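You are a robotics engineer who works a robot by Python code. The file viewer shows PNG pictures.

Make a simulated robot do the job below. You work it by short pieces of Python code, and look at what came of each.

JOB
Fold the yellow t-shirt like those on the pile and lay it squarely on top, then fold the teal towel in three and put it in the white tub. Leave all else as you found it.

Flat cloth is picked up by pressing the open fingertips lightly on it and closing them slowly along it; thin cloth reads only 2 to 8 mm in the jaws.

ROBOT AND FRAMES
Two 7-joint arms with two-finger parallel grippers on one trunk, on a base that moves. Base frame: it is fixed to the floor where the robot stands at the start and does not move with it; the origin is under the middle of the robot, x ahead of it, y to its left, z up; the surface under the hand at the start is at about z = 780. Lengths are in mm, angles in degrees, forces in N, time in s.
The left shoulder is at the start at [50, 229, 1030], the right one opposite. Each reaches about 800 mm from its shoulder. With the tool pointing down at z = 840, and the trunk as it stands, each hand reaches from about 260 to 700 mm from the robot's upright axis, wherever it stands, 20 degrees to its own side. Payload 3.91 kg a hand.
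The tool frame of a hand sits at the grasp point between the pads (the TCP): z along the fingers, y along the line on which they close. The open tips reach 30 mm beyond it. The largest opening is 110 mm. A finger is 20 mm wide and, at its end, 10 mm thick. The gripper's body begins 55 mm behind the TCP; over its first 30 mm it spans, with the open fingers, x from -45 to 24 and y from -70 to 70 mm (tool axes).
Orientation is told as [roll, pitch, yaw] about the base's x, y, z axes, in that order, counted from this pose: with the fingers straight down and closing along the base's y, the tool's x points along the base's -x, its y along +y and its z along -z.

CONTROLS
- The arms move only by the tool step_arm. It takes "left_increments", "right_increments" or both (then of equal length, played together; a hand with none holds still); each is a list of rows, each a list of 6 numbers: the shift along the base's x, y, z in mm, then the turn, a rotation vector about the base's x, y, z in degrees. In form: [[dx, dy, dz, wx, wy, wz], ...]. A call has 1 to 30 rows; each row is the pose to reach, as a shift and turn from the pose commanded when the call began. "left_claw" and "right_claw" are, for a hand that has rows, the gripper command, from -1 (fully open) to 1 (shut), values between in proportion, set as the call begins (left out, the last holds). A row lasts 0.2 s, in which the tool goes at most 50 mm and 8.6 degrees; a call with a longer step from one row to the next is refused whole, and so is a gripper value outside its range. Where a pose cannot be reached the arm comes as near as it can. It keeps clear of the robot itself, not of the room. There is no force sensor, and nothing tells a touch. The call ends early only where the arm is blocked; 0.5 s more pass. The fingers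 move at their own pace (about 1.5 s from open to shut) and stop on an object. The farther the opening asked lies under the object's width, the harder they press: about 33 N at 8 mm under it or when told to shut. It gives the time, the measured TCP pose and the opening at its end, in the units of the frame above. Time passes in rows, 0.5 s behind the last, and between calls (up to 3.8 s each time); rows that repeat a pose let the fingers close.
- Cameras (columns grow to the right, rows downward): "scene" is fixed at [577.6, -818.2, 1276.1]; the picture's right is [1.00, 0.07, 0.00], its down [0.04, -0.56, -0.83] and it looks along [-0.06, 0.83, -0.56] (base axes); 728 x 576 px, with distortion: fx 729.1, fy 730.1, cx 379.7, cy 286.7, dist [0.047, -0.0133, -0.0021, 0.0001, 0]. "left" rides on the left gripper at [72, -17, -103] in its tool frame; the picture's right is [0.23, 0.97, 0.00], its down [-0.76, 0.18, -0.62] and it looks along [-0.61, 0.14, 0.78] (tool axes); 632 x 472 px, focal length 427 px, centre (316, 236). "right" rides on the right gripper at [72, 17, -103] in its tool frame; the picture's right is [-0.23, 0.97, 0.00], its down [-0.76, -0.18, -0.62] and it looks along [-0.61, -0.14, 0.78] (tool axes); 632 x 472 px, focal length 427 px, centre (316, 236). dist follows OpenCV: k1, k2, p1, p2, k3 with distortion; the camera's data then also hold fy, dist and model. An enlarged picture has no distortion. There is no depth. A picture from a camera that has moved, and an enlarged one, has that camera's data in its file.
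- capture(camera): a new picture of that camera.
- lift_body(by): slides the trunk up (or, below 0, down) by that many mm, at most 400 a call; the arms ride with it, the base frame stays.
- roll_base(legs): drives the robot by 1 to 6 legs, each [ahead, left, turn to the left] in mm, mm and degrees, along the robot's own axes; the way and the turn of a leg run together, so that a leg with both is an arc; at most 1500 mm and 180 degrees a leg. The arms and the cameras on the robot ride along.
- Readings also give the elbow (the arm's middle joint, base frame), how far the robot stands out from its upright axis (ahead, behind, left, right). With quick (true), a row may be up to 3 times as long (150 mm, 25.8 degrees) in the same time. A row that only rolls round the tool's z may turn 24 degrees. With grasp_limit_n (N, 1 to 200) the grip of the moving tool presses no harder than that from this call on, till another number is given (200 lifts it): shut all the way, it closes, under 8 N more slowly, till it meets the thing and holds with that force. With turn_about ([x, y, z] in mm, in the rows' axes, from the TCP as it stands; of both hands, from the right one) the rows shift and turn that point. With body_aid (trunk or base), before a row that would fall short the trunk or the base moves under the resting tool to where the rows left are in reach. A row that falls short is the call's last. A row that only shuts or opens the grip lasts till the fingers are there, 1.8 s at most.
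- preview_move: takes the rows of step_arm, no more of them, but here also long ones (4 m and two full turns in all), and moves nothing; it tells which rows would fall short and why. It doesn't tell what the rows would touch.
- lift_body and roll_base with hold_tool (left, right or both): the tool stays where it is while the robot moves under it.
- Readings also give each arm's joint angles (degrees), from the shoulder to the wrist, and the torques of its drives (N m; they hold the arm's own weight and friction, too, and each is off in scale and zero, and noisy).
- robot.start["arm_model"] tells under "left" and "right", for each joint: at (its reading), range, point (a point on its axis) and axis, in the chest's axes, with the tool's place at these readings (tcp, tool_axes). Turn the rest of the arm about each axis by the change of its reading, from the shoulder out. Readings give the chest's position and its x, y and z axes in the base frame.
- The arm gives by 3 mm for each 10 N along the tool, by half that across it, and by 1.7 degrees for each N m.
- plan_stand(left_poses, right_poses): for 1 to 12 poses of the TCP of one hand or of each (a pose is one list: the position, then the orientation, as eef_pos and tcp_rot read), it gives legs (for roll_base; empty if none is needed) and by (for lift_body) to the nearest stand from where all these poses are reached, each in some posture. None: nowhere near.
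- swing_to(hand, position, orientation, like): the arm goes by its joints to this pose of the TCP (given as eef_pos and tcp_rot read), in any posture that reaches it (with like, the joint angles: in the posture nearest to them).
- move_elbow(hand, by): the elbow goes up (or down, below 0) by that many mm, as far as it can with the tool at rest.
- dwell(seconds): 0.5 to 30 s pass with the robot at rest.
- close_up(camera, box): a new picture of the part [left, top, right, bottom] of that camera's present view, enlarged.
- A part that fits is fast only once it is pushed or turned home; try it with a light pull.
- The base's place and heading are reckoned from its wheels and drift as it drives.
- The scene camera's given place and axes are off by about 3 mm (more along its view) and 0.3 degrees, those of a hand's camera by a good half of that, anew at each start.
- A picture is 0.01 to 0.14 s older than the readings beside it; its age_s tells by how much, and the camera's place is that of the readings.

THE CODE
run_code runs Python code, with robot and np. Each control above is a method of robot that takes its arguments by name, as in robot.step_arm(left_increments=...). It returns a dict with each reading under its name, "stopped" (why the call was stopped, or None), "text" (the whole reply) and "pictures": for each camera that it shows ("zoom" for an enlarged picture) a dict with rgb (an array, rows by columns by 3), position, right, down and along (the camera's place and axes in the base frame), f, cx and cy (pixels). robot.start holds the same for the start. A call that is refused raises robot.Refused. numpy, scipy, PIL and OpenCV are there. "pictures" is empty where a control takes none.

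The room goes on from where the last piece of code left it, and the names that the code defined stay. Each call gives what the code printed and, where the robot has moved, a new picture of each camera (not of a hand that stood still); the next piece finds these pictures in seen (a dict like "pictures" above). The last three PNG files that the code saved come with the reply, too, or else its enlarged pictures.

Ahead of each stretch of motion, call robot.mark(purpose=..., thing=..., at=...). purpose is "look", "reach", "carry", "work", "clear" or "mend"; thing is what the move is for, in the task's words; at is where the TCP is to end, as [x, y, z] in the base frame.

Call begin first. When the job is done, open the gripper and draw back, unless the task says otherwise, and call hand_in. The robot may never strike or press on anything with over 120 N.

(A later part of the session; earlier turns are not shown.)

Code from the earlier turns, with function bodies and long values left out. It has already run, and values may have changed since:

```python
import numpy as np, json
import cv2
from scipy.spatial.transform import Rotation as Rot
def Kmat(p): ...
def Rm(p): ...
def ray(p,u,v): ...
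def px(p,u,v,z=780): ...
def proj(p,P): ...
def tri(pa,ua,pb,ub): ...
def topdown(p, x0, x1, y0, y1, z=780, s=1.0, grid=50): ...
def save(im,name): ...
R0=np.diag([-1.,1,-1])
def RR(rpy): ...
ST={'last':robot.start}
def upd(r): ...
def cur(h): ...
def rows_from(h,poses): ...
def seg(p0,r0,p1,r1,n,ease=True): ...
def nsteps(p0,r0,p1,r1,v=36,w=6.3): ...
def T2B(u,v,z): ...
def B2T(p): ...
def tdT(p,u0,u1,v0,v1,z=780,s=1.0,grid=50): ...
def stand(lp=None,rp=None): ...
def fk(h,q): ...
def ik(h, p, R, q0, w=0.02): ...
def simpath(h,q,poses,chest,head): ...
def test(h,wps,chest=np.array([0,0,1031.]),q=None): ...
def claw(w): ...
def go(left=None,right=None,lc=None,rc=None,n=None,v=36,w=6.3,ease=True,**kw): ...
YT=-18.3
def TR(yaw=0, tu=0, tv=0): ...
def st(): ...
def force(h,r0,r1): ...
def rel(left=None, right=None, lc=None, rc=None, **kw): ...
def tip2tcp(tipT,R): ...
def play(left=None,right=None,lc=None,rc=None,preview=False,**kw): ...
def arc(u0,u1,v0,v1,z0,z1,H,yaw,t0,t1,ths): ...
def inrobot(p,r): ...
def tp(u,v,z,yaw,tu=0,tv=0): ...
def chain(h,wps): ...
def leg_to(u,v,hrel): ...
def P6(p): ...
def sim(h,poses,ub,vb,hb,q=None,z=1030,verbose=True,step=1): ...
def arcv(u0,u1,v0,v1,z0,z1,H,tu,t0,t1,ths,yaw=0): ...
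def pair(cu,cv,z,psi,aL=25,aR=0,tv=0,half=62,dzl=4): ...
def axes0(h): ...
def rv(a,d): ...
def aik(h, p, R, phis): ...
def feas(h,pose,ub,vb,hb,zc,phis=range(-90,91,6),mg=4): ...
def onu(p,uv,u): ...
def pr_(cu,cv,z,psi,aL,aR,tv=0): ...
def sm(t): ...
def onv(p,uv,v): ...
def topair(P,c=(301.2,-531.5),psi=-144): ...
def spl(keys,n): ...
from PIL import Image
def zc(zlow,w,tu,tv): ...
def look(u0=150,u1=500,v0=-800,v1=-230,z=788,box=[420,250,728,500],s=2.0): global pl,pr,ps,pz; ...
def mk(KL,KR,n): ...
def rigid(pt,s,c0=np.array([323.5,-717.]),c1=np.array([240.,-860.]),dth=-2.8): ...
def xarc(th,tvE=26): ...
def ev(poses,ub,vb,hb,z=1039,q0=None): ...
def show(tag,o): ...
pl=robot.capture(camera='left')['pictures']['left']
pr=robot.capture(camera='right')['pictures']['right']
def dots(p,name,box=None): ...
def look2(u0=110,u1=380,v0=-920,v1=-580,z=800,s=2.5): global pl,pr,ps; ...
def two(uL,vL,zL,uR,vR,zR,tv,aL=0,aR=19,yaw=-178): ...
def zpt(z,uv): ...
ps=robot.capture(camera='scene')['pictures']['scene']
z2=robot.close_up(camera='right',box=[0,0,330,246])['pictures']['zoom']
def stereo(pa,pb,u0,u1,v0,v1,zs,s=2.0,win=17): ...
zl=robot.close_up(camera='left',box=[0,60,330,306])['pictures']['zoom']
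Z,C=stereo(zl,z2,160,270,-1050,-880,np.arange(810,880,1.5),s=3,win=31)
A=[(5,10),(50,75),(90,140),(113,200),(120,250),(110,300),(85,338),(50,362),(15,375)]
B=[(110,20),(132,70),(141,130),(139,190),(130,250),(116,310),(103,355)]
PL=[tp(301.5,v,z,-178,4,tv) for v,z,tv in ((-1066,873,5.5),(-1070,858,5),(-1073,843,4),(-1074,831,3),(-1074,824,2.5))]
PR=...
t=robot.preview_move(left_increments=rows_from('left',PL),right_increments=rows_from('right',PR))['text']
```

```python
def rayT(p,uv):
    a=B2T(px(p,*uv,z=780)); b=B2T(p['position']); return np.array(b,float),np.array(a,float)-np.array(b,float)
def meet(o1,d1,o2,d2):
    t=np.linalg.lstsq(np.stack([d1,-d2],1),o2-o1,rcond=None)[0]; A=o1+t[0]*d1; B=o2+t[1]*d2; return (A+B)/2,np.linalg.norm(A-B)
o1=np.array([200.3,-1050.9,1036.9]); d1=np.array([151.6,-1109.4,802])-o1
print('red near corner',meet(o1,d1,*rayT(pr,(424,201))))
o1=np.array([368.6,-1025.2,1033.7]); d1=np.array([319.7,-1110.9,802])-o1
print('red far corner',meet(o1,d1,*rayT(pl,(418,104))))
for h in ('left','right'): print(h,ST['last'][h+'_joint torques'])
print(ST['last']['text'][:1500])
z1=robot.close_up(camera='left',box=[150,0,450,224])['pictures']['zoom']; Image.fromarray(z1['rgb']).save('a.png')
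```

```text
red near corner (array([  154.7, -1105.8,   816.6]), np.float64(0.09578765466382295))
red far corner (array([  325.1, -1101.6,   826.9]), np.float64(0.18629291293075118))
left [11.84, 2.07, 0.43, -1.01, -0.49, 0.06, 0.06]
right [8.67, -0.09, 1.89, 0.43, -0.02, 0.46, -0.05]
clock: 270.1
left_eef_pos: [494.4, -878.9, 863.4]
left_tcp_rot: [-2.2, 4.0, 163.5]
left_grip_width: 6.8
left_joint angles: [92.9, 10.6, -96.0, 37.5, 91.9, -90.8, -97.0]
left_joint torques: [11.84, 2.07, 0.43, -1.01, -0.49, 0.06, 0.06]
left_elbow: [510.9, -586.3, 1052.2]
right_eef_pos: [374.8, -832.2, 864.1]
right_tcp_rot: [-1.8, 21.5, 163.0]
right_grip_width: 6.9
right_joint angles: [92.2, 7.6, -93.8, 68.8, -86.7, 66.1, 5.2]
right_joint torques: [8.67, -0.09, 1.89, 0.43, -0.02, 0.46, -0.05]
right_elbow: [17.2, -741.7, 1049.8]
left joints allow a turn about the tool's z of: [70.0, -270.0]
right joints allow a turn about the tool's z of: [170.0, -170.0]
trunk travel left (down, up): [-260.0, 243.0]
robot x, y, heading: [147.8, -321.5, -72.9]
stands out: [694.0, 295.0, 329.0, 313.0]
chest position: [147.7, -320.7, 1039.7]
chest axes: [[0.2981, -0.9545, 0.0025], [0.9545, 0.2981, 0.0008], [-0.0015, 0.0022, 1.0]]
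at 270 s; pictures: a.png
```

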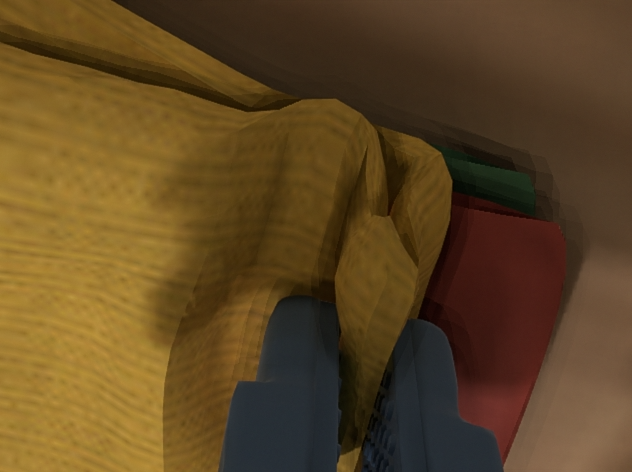

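```python
dz=9.5
PL=[tp(u-3.4,v,z+dz,-178,4,tv) for u,v,z,tv in ((301,-1074,836,2),(301,-1077,843,2),(301,-1086,851,1),(301,-1096,857,-1),(301,-1099,874,-2),(300,-1088,903,-1),(297,-1062,934,0),(293,-1030,957,1),(290,-1003,968,2),(289,-992,970,2))]
PR=[tp(u-0.7,v+2.6,z+dz,-178,21,tv) for u,v,z,tv in ((179.5,-1070,838,2),(179.5,-1073,845,2),(179.5,-1082,854,1),(179.5,-1093,860,-1),(179.5,-1096,877,-2),(178,-1086,905,-1),(175,-1061,935,0),(171,-1030,957,1),(168,-1003,968,2),(167,-992,970,2))]
show('path',ev(list(zip(PL,PR))[3::2],-207,-656.5,-54.5,z=1040))
t=robot.preview_move(left_increments=rows_from('left',PL),right_increments=rows_from('right',PR))['text']; print(t)
if t.startswith('every row'):
    robot.mark(purpose='clear',thing='yellow t-shirt (on the pile)',at=[float(x) for x in PR[-1][0]])
    r=play(left=PL,right=PR,lc=34,rc=34); st(); look2(v0=-1150,v1=-810,z=840)
```

```text
path l err 0 j2 8..28 j4 33..66 j7 -99..-85 elbv -802..-708 | r err 0 j2 5..7 j4 67..77 j7 3..17 elbv -1092..-1075
every row is in reach
left tcp [ 284.8 -994.7  998.3] tip [ 286.9 -993.6  968.4] rot [  -1.9    4.  -178.3] w 33.8 elb [ 269.7 -706.  1127.9] q [ 109.   28.  -94.   66.  100. -103.  -86.]
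right tcp [ 155.6 -991.4  997.6] tip [ 166.  -990.2  969.5] rot [  -1.5   20.4 -178. ] w 34.0 elb [ -198.3 -1078.7  1127.3] q [106.   5. -86.  77. -80.  78.  17.]
stopped None clock 273.0 chest [-207.2 -656.8 1038. ]
at 273 s; pictures: scene, right, left, tl.png, tr.png
```

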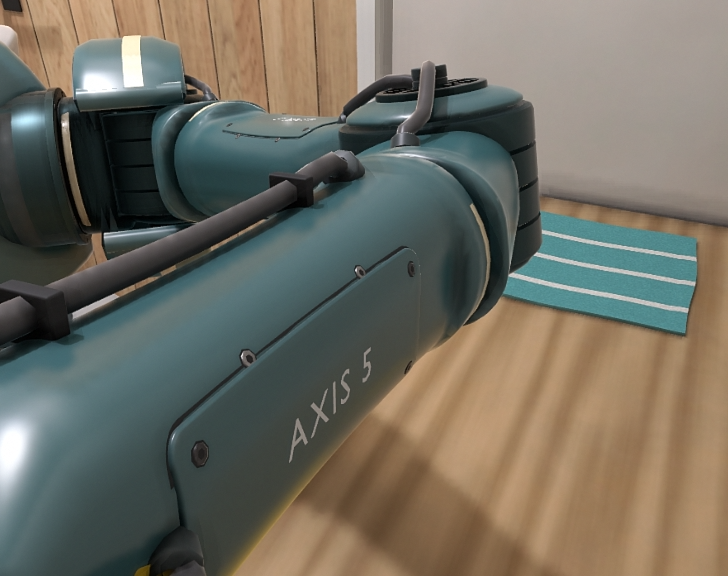

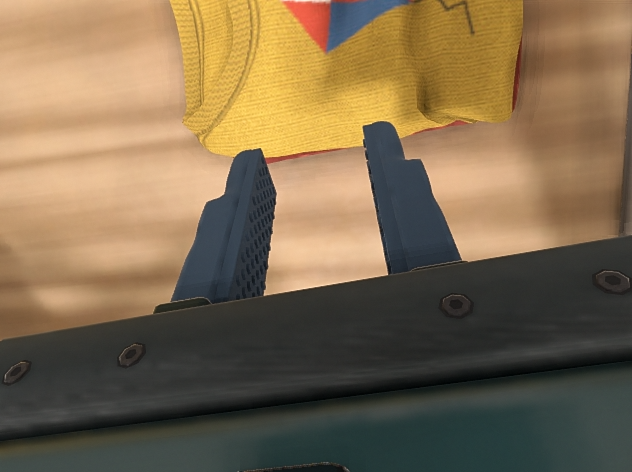

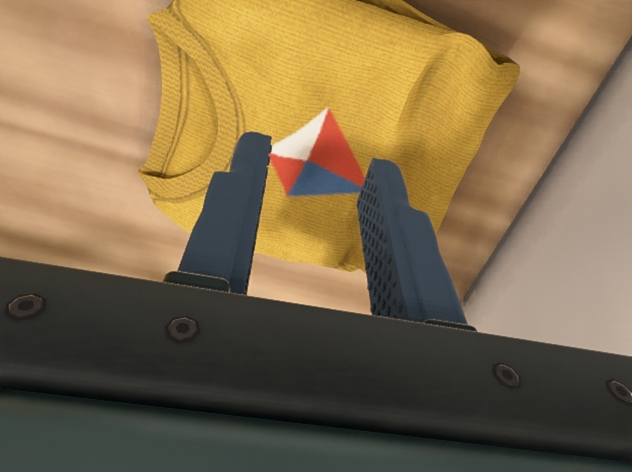

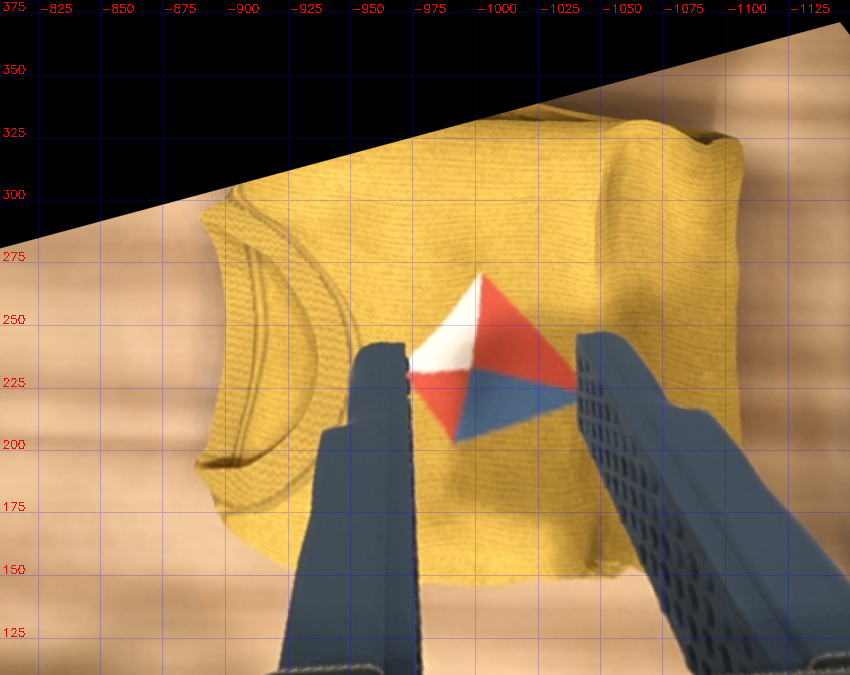

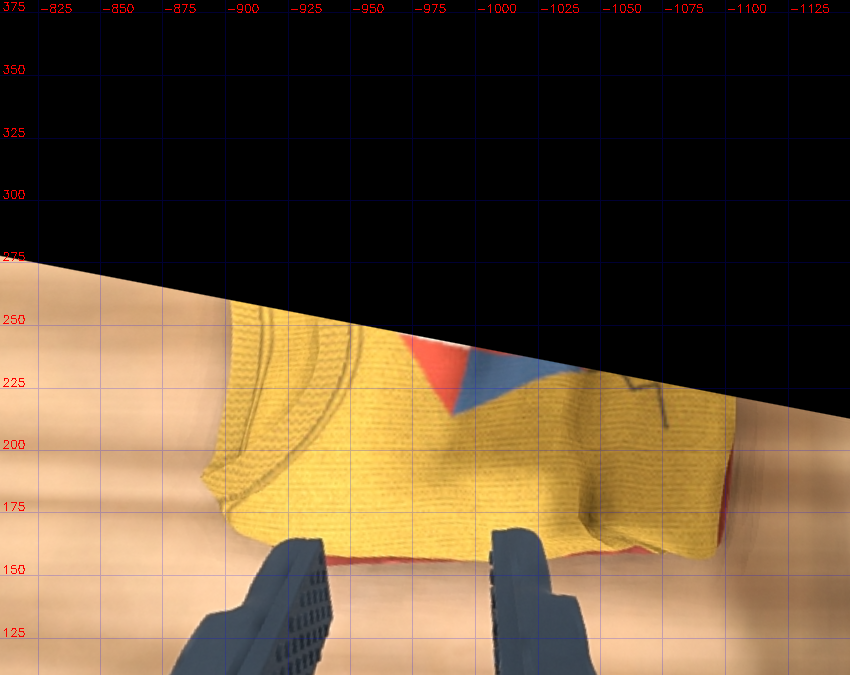

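```python
for n,a,b in [('kite near',(288,195),(327,53)),('collar near tip',(138,173),(183,122))]:
    P,e=tri(pl,a,pr,b); print(n,B2T(P),round(e,1))
z1=robot.close_up(camera='left',box=[120,0,540,314])['pictures']['zoom']; Image.fromarray(z1['rgb']).save('a.png')
z2=robot.close_up(camera='right',box=[150,0,550,299])['pictures']['zoom']; Image.fromarray(z2['rgb']).save('b.png')
PILE_L,PILE_R=pl,pr
```

```text
kite near [ 212.3 -991.9  856. ] 1.2
collar near tip [ 189.1 -887.   833.8] 2.4
at 273 s; pictures: a.png, b.png
```

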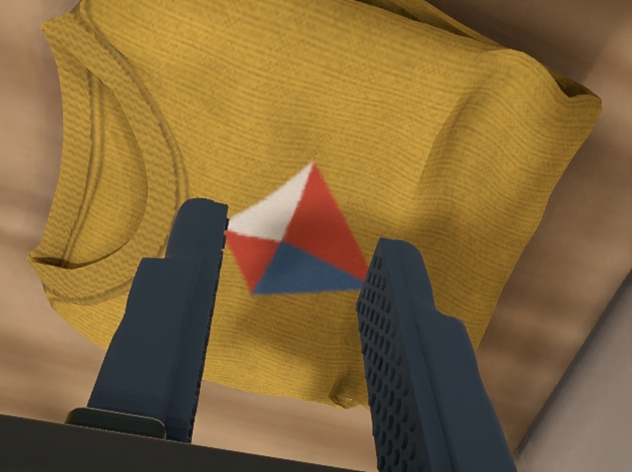

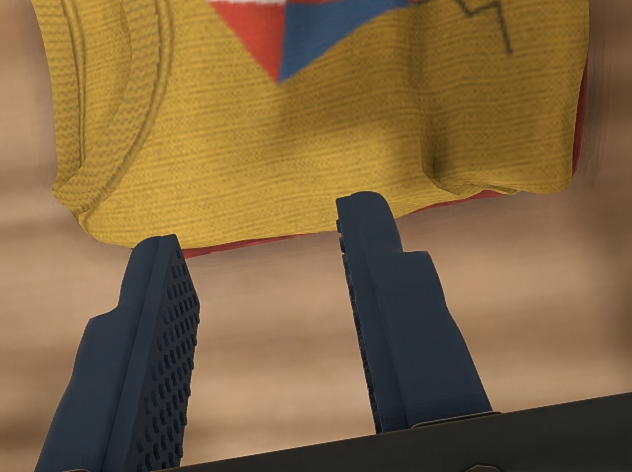

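```python
def foldposes(c,hv=82):
    P=[]
    for u,z,tu in ((85,784,6),(110,850,0),(170,885,-12),(255,795,-30),(330,850,-10),(400,784,-5),(370,850,0),(300,885,12),(208,800,30)):
        P.append((tp(u,c+hv,z,-90,tu,0),tp(u,c-hv,z,-90,tu,0)))
    return P
for ub,vb,hb in [(-195,-530,3),(-195,-545,3),(-195,-560,3),(-185,-545,0),(-205,-545,3)]:
    c=vb+20
    show((ub,vb,hb,'fold'),ev(foldposes(c),ub,vb,hb))
    for h in ('left','right'):
        for tv in (15,25):
            q,o=sim(h,[tp(245,-255,850,-90,0,tv),tp(245,-255,785,-90,0,tv),tp(245,c-92,785,-90,0,5)],ub,vb,hb,z=1039,verbose=False)
            print('   slide',h,tv,'err %.0f'%max(x[1] for x in o),'j2',[int(x[0][1]) for x in o],'elb',[np.round(B2T(x[3][3])).tolist() for x in o[1:]])
```

```text
(-195, -530, 3, 'fold') l err 0 j2 2..34 j4 37..138 j7 -59..13 elbv -290..-128 | r err 0 j2 9..32 j4 46..138 j7 -50..24 elbv -889..-768
   slide left 15 err 0 j2 [45, 45, -6] elb [[63.0, -81.0, 1062.0], [151.0, -338.0, 1039.0]]
   slide left 25 err 0 j2 [39, 38, -6] elb [[86.0, -107.0, 1066.0], [151.0, -337.0, 1035.0]]
   slide right 15 err 5 j2 [-22, -22, 34] elb [[135.0, -602.0, 1009.0], [141.0, -902.0, 1031.0]]
   slide right 25 err 0 j2 [-16, -16, 33] elb [[150.0, -632.0, 1010.0], [142.0, -899.0, 1059.0]]
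(-195, -545, 3, 'fold') l err 0 j2 2..34 j4 37..138 j7 -59..13 elbv -305..-143 | r err 0 j2 9..32 j4 46..138 j7 -50..24 elbv -904..-783
   slide left 15 err 0 j2 [47, 47, -6] elb [[55.0, -88.0, 1061.0], [151.0, -353.0, 1039.0]]
   slide left 25 err 0 j2 [42, 41, -6] elb [[78.0, -112.0, 1065.0], [151.0, -352.0, 1035.0]]
   slide right 15 err 11 j2 [-22, -22, 34] elb [[135.0, -617.0, 1008.0], [141.0, -917.0, 1031.0]]
   slide right 25 err 0 j2 [-20, -20, 33] elb [[142.0, -629.0, 1010.0], [142.0, -913.0, 1059.0]]
(-195, -560, 3, 'fold') l err 0 j2 2..34 j4 37..138 j7 -59..13 elbv -320..-158 | r err 0 j2 9..32 j4 46..138 j7 -50..24 elbv -919..-798
   slide left 15 err 0 j2 [49, 49, -6] elb [[46.0, -95.0, 1060.0], [151.0, -368.0, 1038.0]]
   slide left 25 err 0 j2 [44, 43, -6] elb [[69.0, -117.0, 1064.0], [151.0, -367.0, 1034.0]]
   slide right 15 err 19 j2 [-22, -22, 34] elb [[135.0, -632.0, 1006.0], [141.0, -932.0, 1031.0]]
   slide right 25 err 2 j2 [-22, -22, 34] elb [[134.0, -632.0, 1001.0], [142.0, -931.0, 1043.0]]
(-185, -545, 0, 'fold') l err 0 j2 12..38 j4 50..142 j7 -52..18 elbv -273..-143 | r err 0 j2 5..28 j4 44..137 j7 -51..23 elbv -904..-780
   slide left 15 err 0 j2 [53, 53, -1] elb [[65.0, -79.0, 1060.0], [174.0, -346.0, 1040.0]]
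   slide left 25 err 0 j2 [47, 46, -1] elb [[90.0, -103.0, 1064.0], [174.0, -346.0, 1036.0]]
   slide right 15 err 19 j2 [-22, -22, 31] elb [[140.0, -634.0, 1004.0], [141.0, -917.0, 1029.0]]
   slide right 25 err 2 j2 [-22, -22, 30] elb [[140.0, -634.0, 999.0], [141.0, -916.0, 1040.0]]
(-205, -545, 3, 'fold') l err 0 j2 -2..34 j4 28..136 j7 -63..11 elbv -326..-143 | r err 0 j2 6..32 j4 40..136 j7 -54..21 elbv -905..-769
   slide left 15 err 0 j2 [46, 46, -7] elb [[50.0, -92.0, 1061.0], [141.0, -356.0, 1038.0]]
   slide left 25 err 0 j2 [40, 39, -7] elb [[71.0, -116.0, 1065.0], [141.0, -356.0, 1034.0]]
   slide right 15 err 13 j2 [-22, -22, 34] elb [[125.0, -617.0, 1008.0], [133.0, -914.0, 1031.0]]
   slide right 25 err 0 j2 [-21, -21, 33] elb [[129.0, -624.0, 1008.0], [134.0, -911.0, 1057.0]]
at 273 s; pictures: none, as the robot has not moved
```

```python
lg=leg_to(-190,-532,2); print(lg)
robot.mark(purpose='reach',thing='teal towel',at=[float(x) for x in tp(245,-255,785,-90,0,25)[0]])
r=upd(robot.roll_base(legs=[lg])); st(); print(r['robot x, y, heading'][2]-YT)
look(u0=20,u1=470,v0=-400,v1=0,z=784.5,box=None)
```

```text
[-39.879697047748245, 123.18433223136842, 56.60000000000001]
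left tcp [ 373.9 -324.4  998.6] tip [ 374.2 -322.1  968.7] rot [  -1.8    4.  -123.5] w 33.8 elb [ 132.6 -170.7 1126.2] q [ 109.   28.  -94.   66.  100. -103.  -86.]
right tcp [ 296.3 -429.6  997.2] tip [ 301.3 -420.5  969.1] rot [  -1.5   20.3 -123.2] w 34.0 elb [ 162.4 -765.  1126.9] q [106.   5. -87.  77. -80.  78.  17.]
stopped None clock 275.9 chest [-185.5 -531.3 1039.7]
0.5
at 276 s; pictures: scene, right, left, td.png
```

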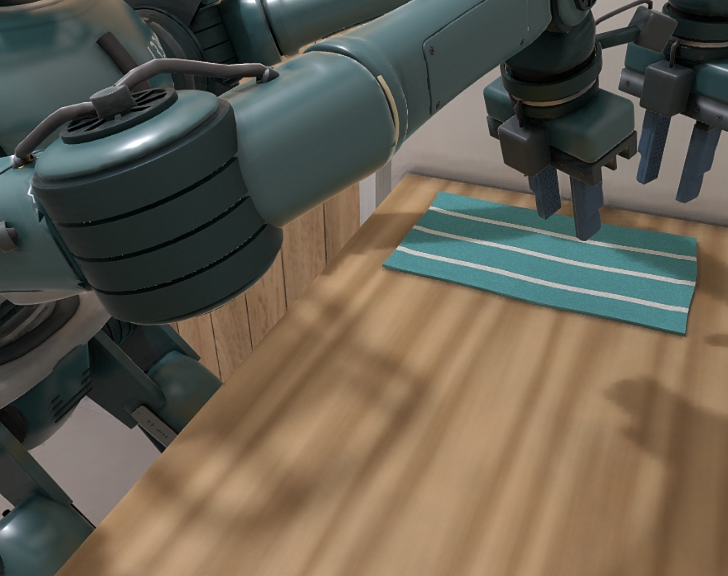

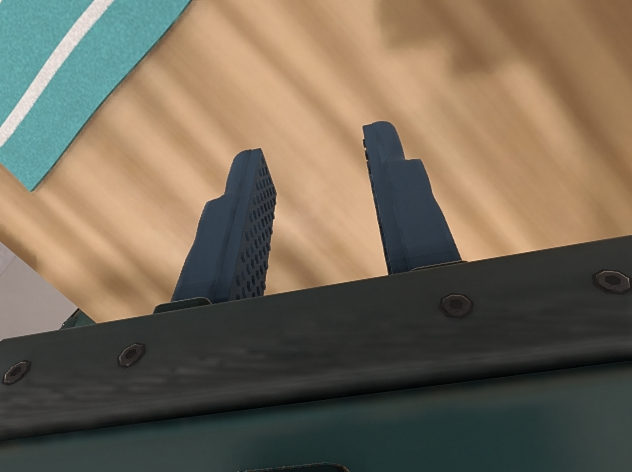

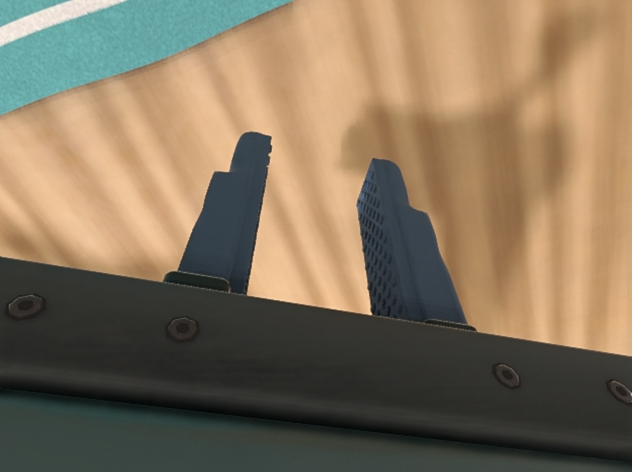

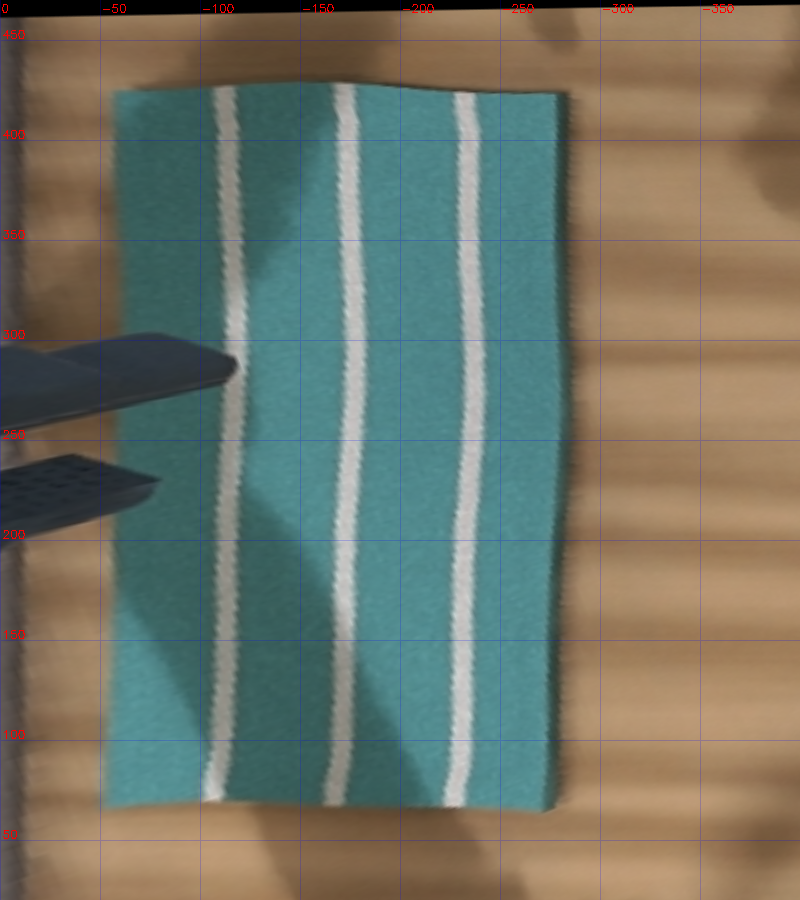

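```python
print('near-right corner: right cam',B2T(px(pr,32,191,z=782)),' scene',B2T(px(ps,384,267,z=782)))
print('right edge: left cam',[np.round(B2T(px(pl,*uv,z=783))[:2]).tolist() for uv in [(3,114),(150,63),(290,2)]],' right cam',[np.round(B2T(px(pr,*uv,z=783))[:2]).tolist() for uv in [(100,103),(188,2)]])
KL=[(0,374.2,-322.1,968.7,-123.5,2,3),(4,315,-290,910,-107,1,14),(8,255,-262,835,-93,0,23),(10,247,-257,800,-90,0,25),(12,246,-256,784.5,-90,0,25)]
KR=[(0,301.3,-420.5,969.1,-123.2,18,10),(3,265,-490,955,-115,15,8),(8,150,-630,910,-97,9,3),(12,105,-690,885,-90,6,0)]
PL,PR=mk(KL,KR,12)
SL=[tp(246,-256-(335)*sm(i/12),0,-90,0,25-20*i/12) for i in range(1,13)]
SL=[tp(246,-256-335*sm(i/12),780.5+10*np.sin(np.radians(25-15*i/12)),-90,0,25-15*i/12) for i in range(1,13)]
sim('left',PL[3::4]+SL[3::4],-185.5,-531.3,0.5,z=1039.7); sim('right',PR[3::4],-185.5,-531.3,0.5,z=1039.7)
print(robot.preview_move(left_increments=rows_from('left',PL+SL),right_increments=rows_from('right',PR+[PR[-1]]*12))['text'])
```

```text
near-right corner: right cam [  71.2 -273.6  782. ]  scene [  68.2 -274.1  782. ]
right edge: left cam [[127.0, -278.0], [257.0, -285.0], [367.0, -284.0]]  right cam [[177.0, -275.0], [283.0, -282.0]]
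left tcp [ 314.5 -297.3  939.1] q [ 108.   38. -100.   90.   94. -101.  -57.] err 0.0 0.0 elb [ 106. -124. 1114.] wr [ 311. -343. 1123.]
left tcp [ 255.  -273.7  862.6] q [ 103.   44. -107.  107.   86. -100.  -32.] err 0.0 0.0 elb [  93. -100. 1088.] wr [ 255. -348. 1038.]
left tcp [ 246.  -268.7  811.7] q [  98.   43. -110.  108.   80.  -96.  -26.] err 0.0 0.0 elb [  98. -101. 1066.] wr [ 246. -349.  984.]
left tcp [ 246.  -359.8  812.1] q [  96.   31. -106.  104.   85.  -95.  -18.] err 0.0 0.0 elb [ 135. -154. 1061.] wr [ 246. -425.  991.]
left tcp [ 246.  -505.2  812.1] q [  92.    9. -101.   90.   90.  -94.  -11.] err 0.0 0.0 elb [ 171. -268. 1048.] wr [ 246. -554.  996.]
left tcp [ 246.  -596.2  811.8] q [ 90.  -4. -98.  76.  90. -92. -11.] err 0.0 0.0 elb [ 171. -341. 1038.] wr [ 246. -629.  999.]
right tcp [ 238.4 -521.2  976.5] q [110.  19. -90. 104. -83.  84.  17.] err 0.0 0.0 elb [ 148. -841. 1143.] wr [ 193. -545. 1160.]
right tcp [ 145.3 -631.6  939.6] q [110.  40. -90. 131. -80.  87.   9.] err 0.0 0.0 elb [ 104. -942. 1124.] wr [ 116. -642. 1127.]
right tcp [ 101.9 -690.   914.8] q [109.  52. -92. 142. -79.  89.   0.] err 0.0 0.0 elb [  65. -990. 1105.] wr [  82. -690. 1104.]
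every row is in reach
at 276 s; pictures: scene
```

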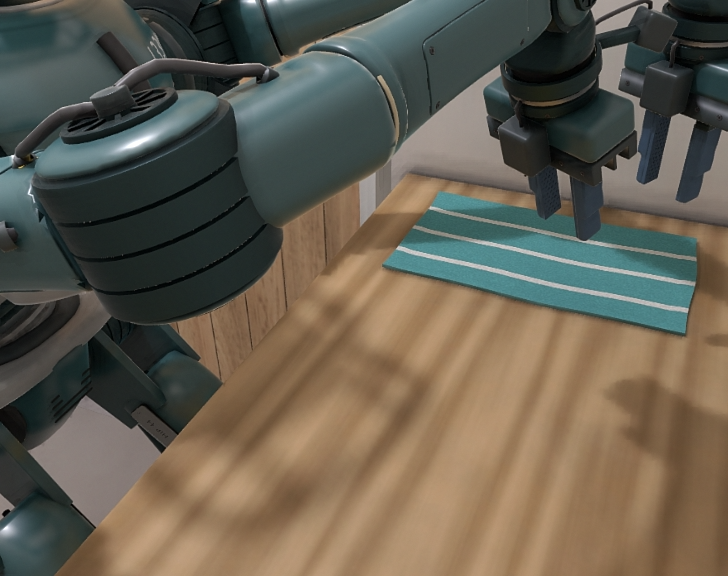

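```python
KL=[(0,374.2,-322.1,968.7,-123.5,2,3),(4,315,-290,910,-107,1,15),(8,256,-262,835,-93,0,24),(10,249,-257,802,-90,0,26),(12,248,-256,785.5,-90,0,26)]
KR=[(0,301.3,-420.5,969.1,-123.2,18,10),(3,280,-500,958,-116,15,4),(8,215,-670,920,-99,8,-11),(12,170,-745,895,-90,5,-19)]
PL,PR=mk(KL,KR,12)
sim('right',PR[3::4],-185.5,-531.3,0.5,z=1039.7)
t=robot.preview_move(left_increments=rows_from('left',PL),right_increments=rows_from('right',PR))['text']; print(t)
if t.startswith('every row'):
    r=play(left=PL,right=PR,lc=104,rc=38); st(); r0=r
```

```text
right tcp [ 262.3 -533.4  981.2] q [111.  17. -92.  97. -82.  88.  13.] err 0.0 0.0 elb [ 149. -830. 1149.] wr [ 217. -538. 1166.]
right tcp [ 210.9 -664.3  949.2] q [112.  35. -97. 116. -81.  97.  -2.] err 0.0 0.0 elb [ 113. -920. 1138.] wr [ 185. -628. 1134.]
right tcp [ 167.4 -735.2  923.3] q [ 113.   46. -101.  128.  -82.  103.  -10.] err 0.0 0.0 elb [  83. -966. 1125.] wr [ 151. -674. 1102.]
every row is in reach
Traceback (most recent call last):
  File "code185", line 8, in <module>
    r=play(left=PL,right=PR,lc=104,rc=38); st(); r0=r
  File "code19", line 11, in play
    return upd(robot.step_arm(**a,**kw))
               ~~~~~~~~~~~~~~^^^^^^^^^^
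Refused: row 1 steps farther than a row can; nothing moved
at 276 s; pictures: scene
```

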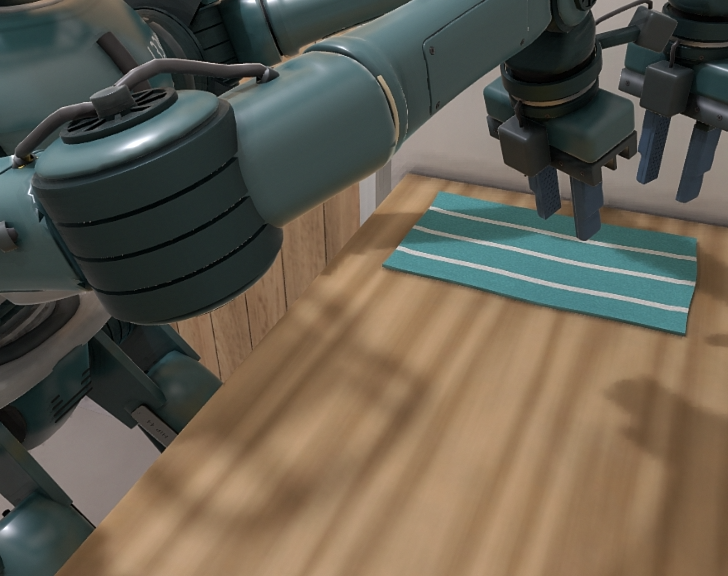

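```python
def key(h,yawref=-120):
    p,R=cur(h); M=R.as_matrix()@R0; tip=B2T(p+30*M[:,2])
    Rt=RR([0,0,-YT])*R; zax=Rt.apply([0,0,1.]); ax=np.cross([0,0,1.],zax); s=np.linalg.norm(ax)
    rv=ax/s*np.degrees(np.arctan2(s,zax[2])) if s>1e-9 else np.zeros(3)
    yaw=np.degrees((Rot.from_rotvec(np.radians(rv)).inv()*Rt).as_rotvec()[2]); yaw=yawref+(yaw-yawref+180)%360-180
    return (float(tip[0]),float(tip[1]),float(tip[2]),float(yaw),float(-rv[1]),float(rv[0]))
print(np.round(key('left'),1),np.round(key('right'),1))
KL[0]=(0,)+key('left'); KR[0]=(0,)+key('right')
KR[1]=(3,280,-500,958,-116,10,10); KR[2]=(8,215,-670,920,-99,7,-9)
PL,PR=mk(KL,KR,12)
t=robot.preview_move(left_increments=rows_from('left',PL),right_increments=rows_from('right',PR))['text']; print(t)
if t.startswith('every row'):
    r=play(left=PL,right=PR,lc=104,rc=38); st(); r0=r
```

```text
[ 374.2 -322.1  968.7 -123.4    0.7    4.3] [ 301.3 -420.5  969.1 -122.9    9.8   17.8]
every row is in reach
left tcp [ 248.  -270.   815.4] tip [ 248.1 -256.6  788.5] rot [  0.2  26.4 -89.8] w 103.2 elb [  99.9 -103.8 1067.2] q [  99.   42. -111.  108.   80.  -97.  -26.]
right tcp [ 168.3 -734.4  923.6] tip [ 170.9 -744.2  895.4] rot [  5.2 -19.1 -91. ] w 38.1 elb [  83.4 -965.8 1128. ] q [ 113.   45. -102.  127.  -82.  102.  -10.]
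stopped None clock 278.9 chest [-185.7 -531.5 1038.5]
at 279 s; pictures: scene, right, left
```

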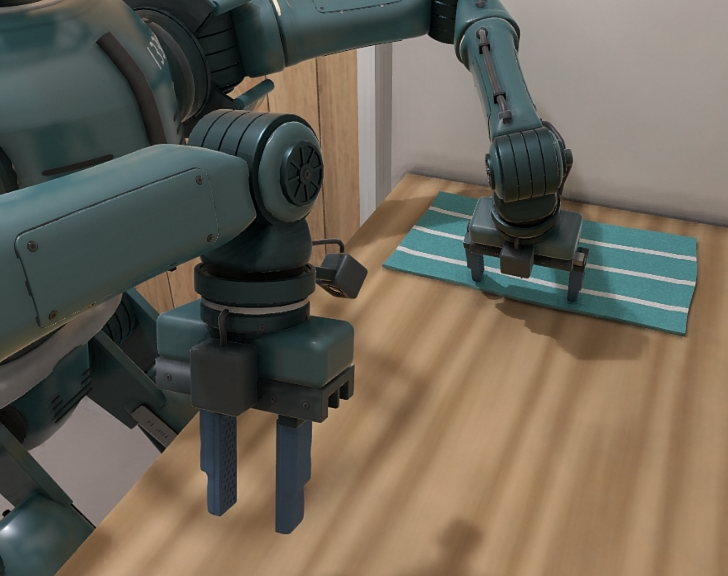

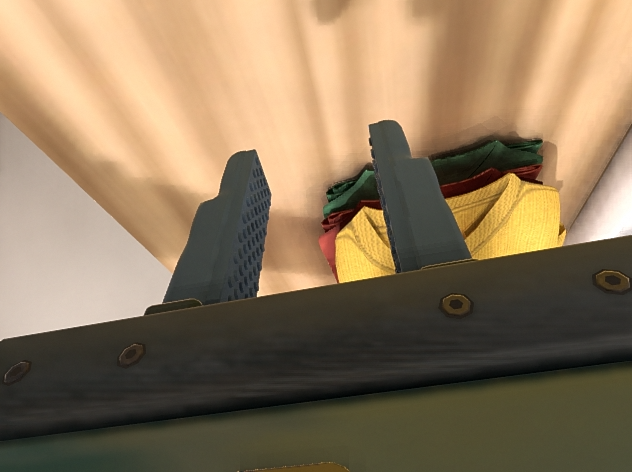

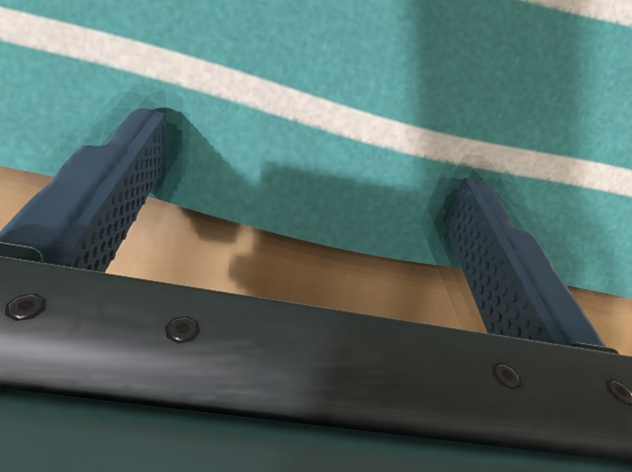

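```python
z1=robot.close_up(camera='right',box=[300,105,590,321])['pictures']['zoom']
im=z1['rgb'][::-1,::-1]; Image.fromarray(np.ascontiguousarray(im)).save('a.png')
pr=robot.capture(camera='right')['pictures']['right']
P,e=tri(pr,(511,173),PILE_L,(148,17)); print('yellow far collar tip',B2T(P),e)
print('red far tip',B2T(px(pr,492,168,z=806)),'green far tip',B2T(px(pr,495,141,z=785)))
```

```text
yellow far collar tip [ 291.7 -883.7  822.7] 4.274968286565454
red far tip [ 288.5 -894.1  806. ] green far tip [ 298.3 -890.4  785. ]
at 279 s; pictures: a.png
```

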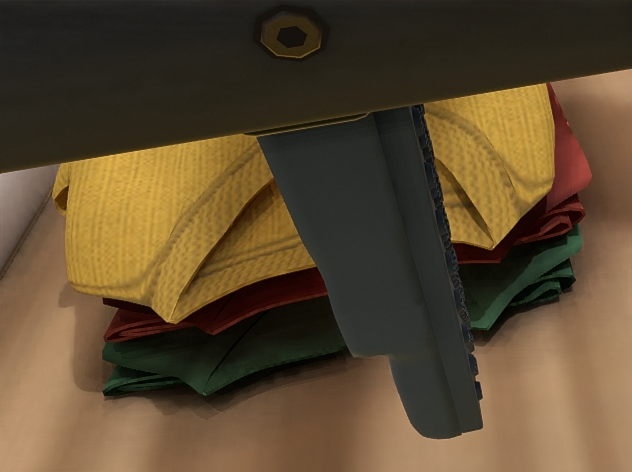

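```python
for z in (815,825,835,845):
    print(z,'bit',B2T(px(z1,631-53,471-197,z=z)),'far shoulder',B2T(px(z1,631-70,471-290,z=z)),'near shoulder',B2T(px(z1,631-552,471-185,z=z)))
print('red far hem corner',B2T(px(z1,631-105,471-335,z=805)),'green',B2T(px(z1,631-104,471-392,z=783)),'red near',B2T(px(z1,631-590,471-180,z=812)))
for z in (825,835): print(z,[np.round(B2T(px(PILE_L,*uv,z=z))).tolist() for uv in [(405,0),(440,20),(470,35)]])
```

```text
815 bit [  368.2 -1004.3   815. ] far shoulder [ 341.  -928.4  815. ] near shoulder [ 164.7 -918.3  815. ]
825 bit [ 357.8 -984.   825. ] far shoulder [ 332.  -912.3  825. ] near shoulder [ 165.4 -902.8  825. ]
835 bit [ 347.4 -963.7  835. ] far shoulder [ 323.1 -896.2  835. ] near shoulder [ 166.1 -887.2  835. ]
845 bit [ 337.  -943.5  845. ] far shoulder [ 314.2 -880.   845. ] near shoulder [ 166.8 -871.6  845. ]
red far hem corner [ 328.7 -910.1  805. ] green [ 338.1 -907.2  783. ] red near [ 150.6 -920.   812. ]
825 [[338.0, -1030.0, 825.0], [334.0, -1054.0, 825.0], [331.0, -1074.0, 825.0]]
835 [[339.0, -1028.0, 835.0], [335.0, -1051.0, 835.0], [332.0, -1071.0, 835.0]]
at 279 s; pictures: none, as the robot has not moved
```

```python
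k0=key('left'); N=14
PL=[]
for i in range(0,N+1):
    s=sm(i/N); tv=26.4-16.4*min(1,s*1.3)
    PL.append(tp(k0[0]+17*s,k0[1]-348*s,784.1-1.5+10*np.sin(np.radians(tv)),-90,0,tv))
KR=[(0,)+key('right'),(7,125,-725,882,-90,3,-8),(15,100,-700,868,-90,1,0)]
PR=[tp(*k) for k in spl(KR,15)]
sim('left',PL[::7],-185.5,-531.3,0.5,z=1039); sim('right',PR[-1:],-185.5,-531.3,0.5,z=1039)
t=robot.preview_move(left_increments=rows_from('left',PL),right_increments=rows_from('right',PR))['text']; print(t)
if t.startswith('every row'):
    robot.mark(purpose='work',thing='teal towel (pull it clear of the wall)',at=[float(x) for x in PL[-1][0]])
    r=play(left=PL,right=PR); st(); look(u0=20,u1=470,v0=-700,v1=-330,z=784.5,box=None)
```

```text
left tcp [ 248.1 -270.   813.9] q [  99.   42. -111.  108.   80.  -97.  -26.] err 0.0 0.0 elb [ 102. -106. 1069.] wr [ 248. -354.  984.]
left tcp [ 256.6 -438.8  814.2] q [  94.   20. -103.   96.   89.  -94.  -15.] err 0.0 0.0 elb [ 159. -212. 1056.] wr [ 257. -490.  997.]
left tcp [ 265.1 -609.8  813.9] q [ 91.  -8. -98.  68.  91. -92. -15.] err 0.0 0.0 elb [ 167. -361. 1039.] wr [ 265. -643. 1001.]
right tcp [  99.5 -700.   898. ] q [109.  54. -97. 141. -78.  87.  -4.] err 0.0 0.0 elb [  57. -998. 1100.] wr [  96. -700. 1088.]
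every row is in reach
left tcp [ 265.7 -606.2  813.4] tip [ 265.8 -601.2  783.8] rot [  0.2   9.7 -90. ] w 103.2 elb [ 169.4 -358.2 1035.3] q [ 90.  -7. -98.  68.  90. -92. -15.]
right tcp [  99.1 -702.2  897.7] tip [  99.7 -702.1  867.7] rot [  1.1   0.1 -90.1] w 38.1 elb [  55.8 -998.5 1097.2] q [108.  54. -97. 141. -78.  87.  -4.]
stopped None clock 282.8 chest [-185.9 -532.3 1038.2]
at 283 s; pictures: scene, right, left, td.png
```

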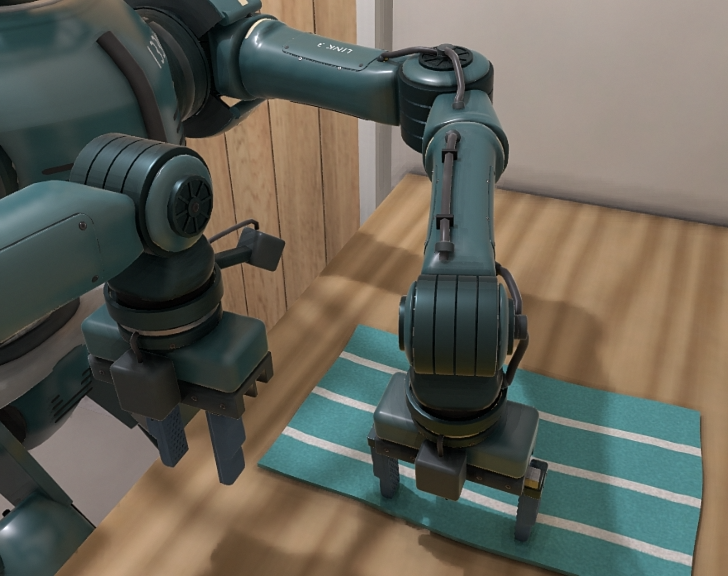

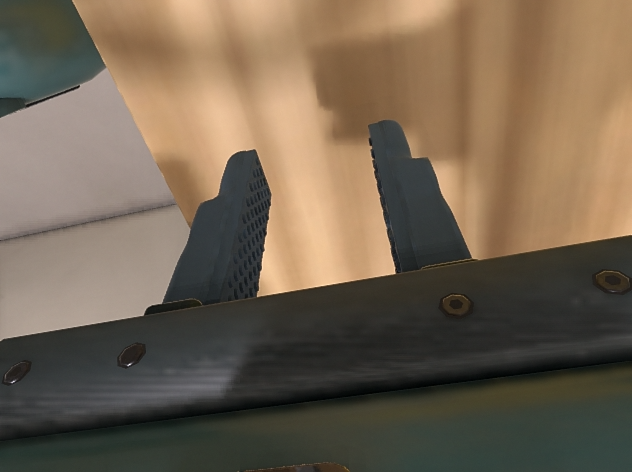

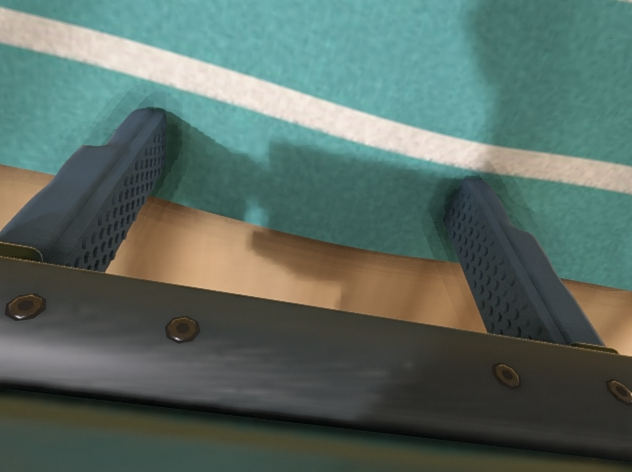

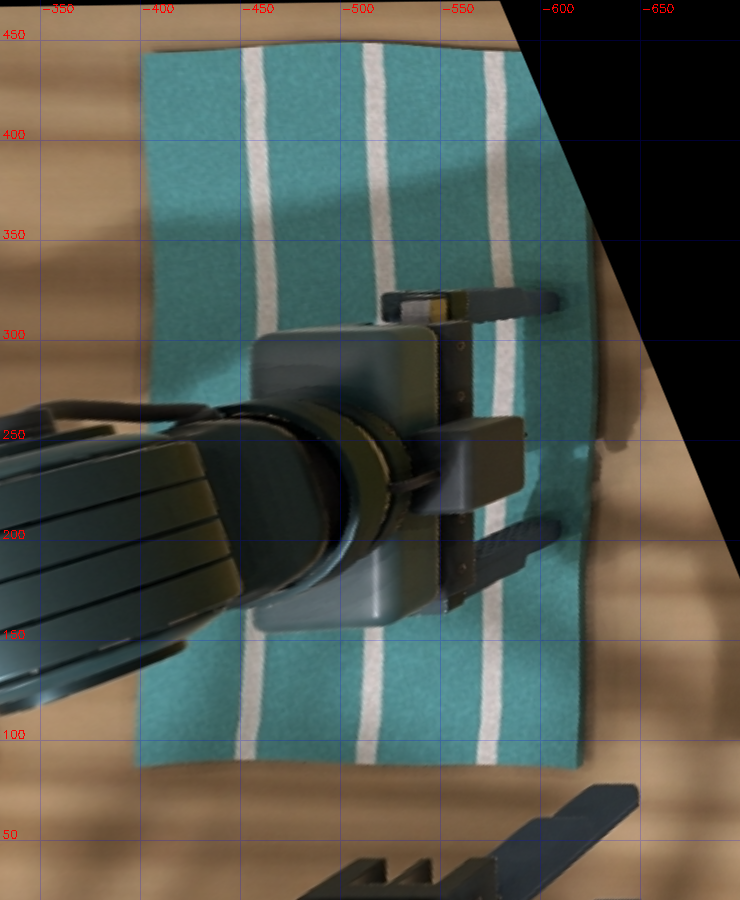

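```python
KL=[(0,)+key('left'),(1,265,-600,797,-90,0,9),(3,245,-565,826,-90,1,6),(7,150,-462,845,-90,3,2),(9,112,-432,838,-90,4,0),(10,104,-427,830,-90,4,0)]
KR=[(0,)+key('right'),(3,100,-696,866,-90,1,0),(7,101,-635,850,-90,3,0),(9,102,-598,838,-90,4,0),(10,102,-592,830,-90,4,0)]
PL,PR=mk(KL,KR,10)
G=(tp(102,-427,781,-90,4,0),tp(102,-591,781,-90,4,0))
show('p',ev([(PL[-1],PR[-1]),G],-186,-532,0.5,z=1038))
t=robot.preview_move(left_increments=rows_from('left',PL+seg(*PL[-1],*G[0],3)),right_increments=rows_from('right',PR+seg(*PR[-1],*G[1],3)))['text']; print(t)
if t.startswith('every row'):
    robot.mark(purpose='reach',thing='teal towel (near edge)',at=[float(x) for x in G[0][0]])
    r=play(left=PL,right=PR); st(); look2(u0=40,u1=200,v0=-660,v1=-360,z=784,s=3)
```

```text
p l err 0 j2 37..37 j4 137..137 j7 10..11 elbv -130..-128 | r err 0 j2 26..27 j4 133..133 j7 16..18 elbv -883..-876
every row is in reach
left tcp [ 101.  -429.5  857.1] tip [ 102.9 -429.5  827.2] rot [  3.7   0.  -90.1] w 103.3 elb [ 120.8 -130.2 1060.7] q [ 95.  37. -93. 137.  89. -88.  10.]
right tcp [  97.7 -589.4  859.6] tip [  99.7 -589.4  829.7] rot [  3.7   0.1 -89.7] w 38.1 elb [ 148.3 -881.6 1101.7] q [103.  27. -99. 133. -87.  81.  16.]
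stopped None clock 286.0 chest [-185.3 -532.5 1038.4]
at 286 s; pictures: scene, right, left, tl.png, tr.png
```

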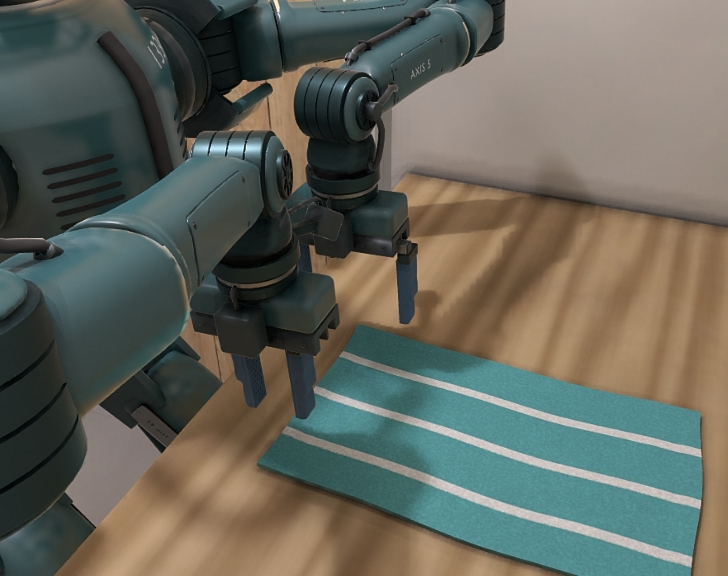

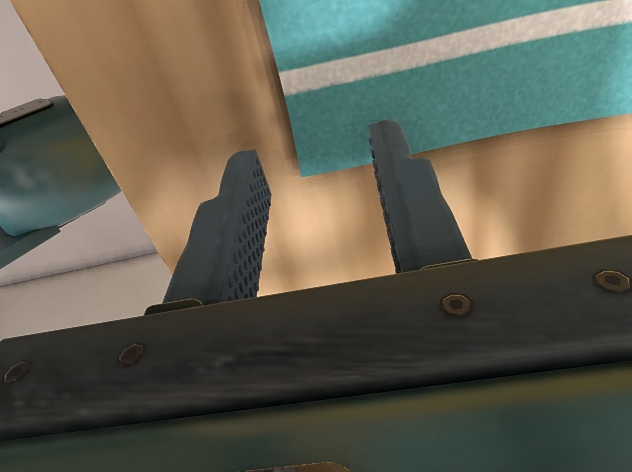

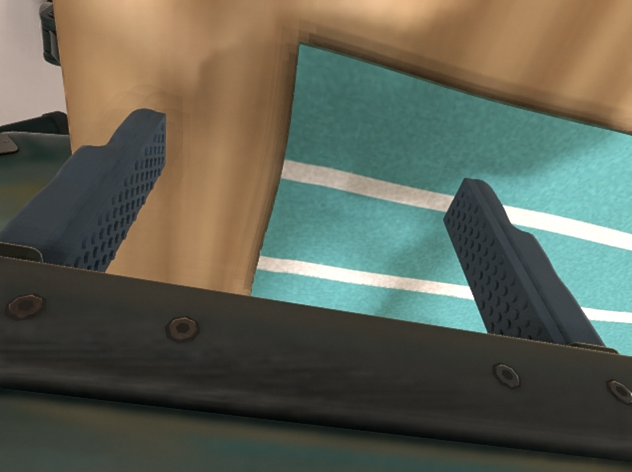

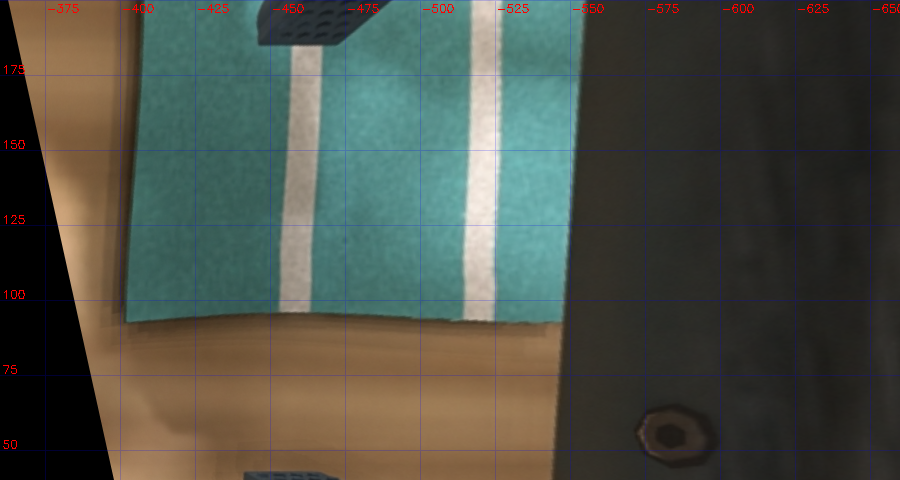

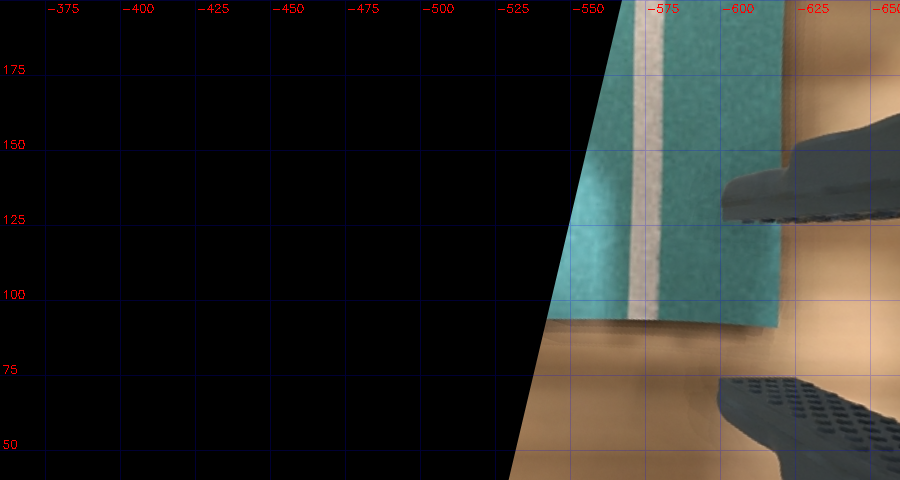

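```python
kl,kr=key('left'),key('right')
zs=(820,808,797,789,783,780.5)
PL=[tp(kl[0]+(106.5-kl[0])*min(1,(i+1)/3),-429.5,z,-90,4,0) for i,z in enumerate(zs)]
PR=[tp(kr[0]+(106-kr[0])*min(1,(i+1)/3),kr[1]+(-592-kr[1])*min(1,(i+1)/3),z,-90,4,0) for i,z in enumerate(zs)]
r0=play(left=PL,right=PR,lc=36,rc=36); st()
```

```text
left tcp [ 106.1 -429.5  811.6] tip [ 108.1 -429.5  781.7] rot [  3.8   0.  -90.1] w 35.9 elb [ 124.2 -133.7 1033.1] q [ 90.  36. -99. 136.  80. -84.   9.]
right tcp [ 107.1 -592.3  813.4] tip [ 109.3 -592.4  783.5] rot [  4.2  -0.2 -89.9] w 35.8 elb [ 153.4 -881.7 1072.4] q [  98.   26. -105.  132.  -97.   78.   16.]
stopped None clock 287.5 chest [-185.  -531.9 1040.1]
at 287 s; pictures: scene, right, left
```

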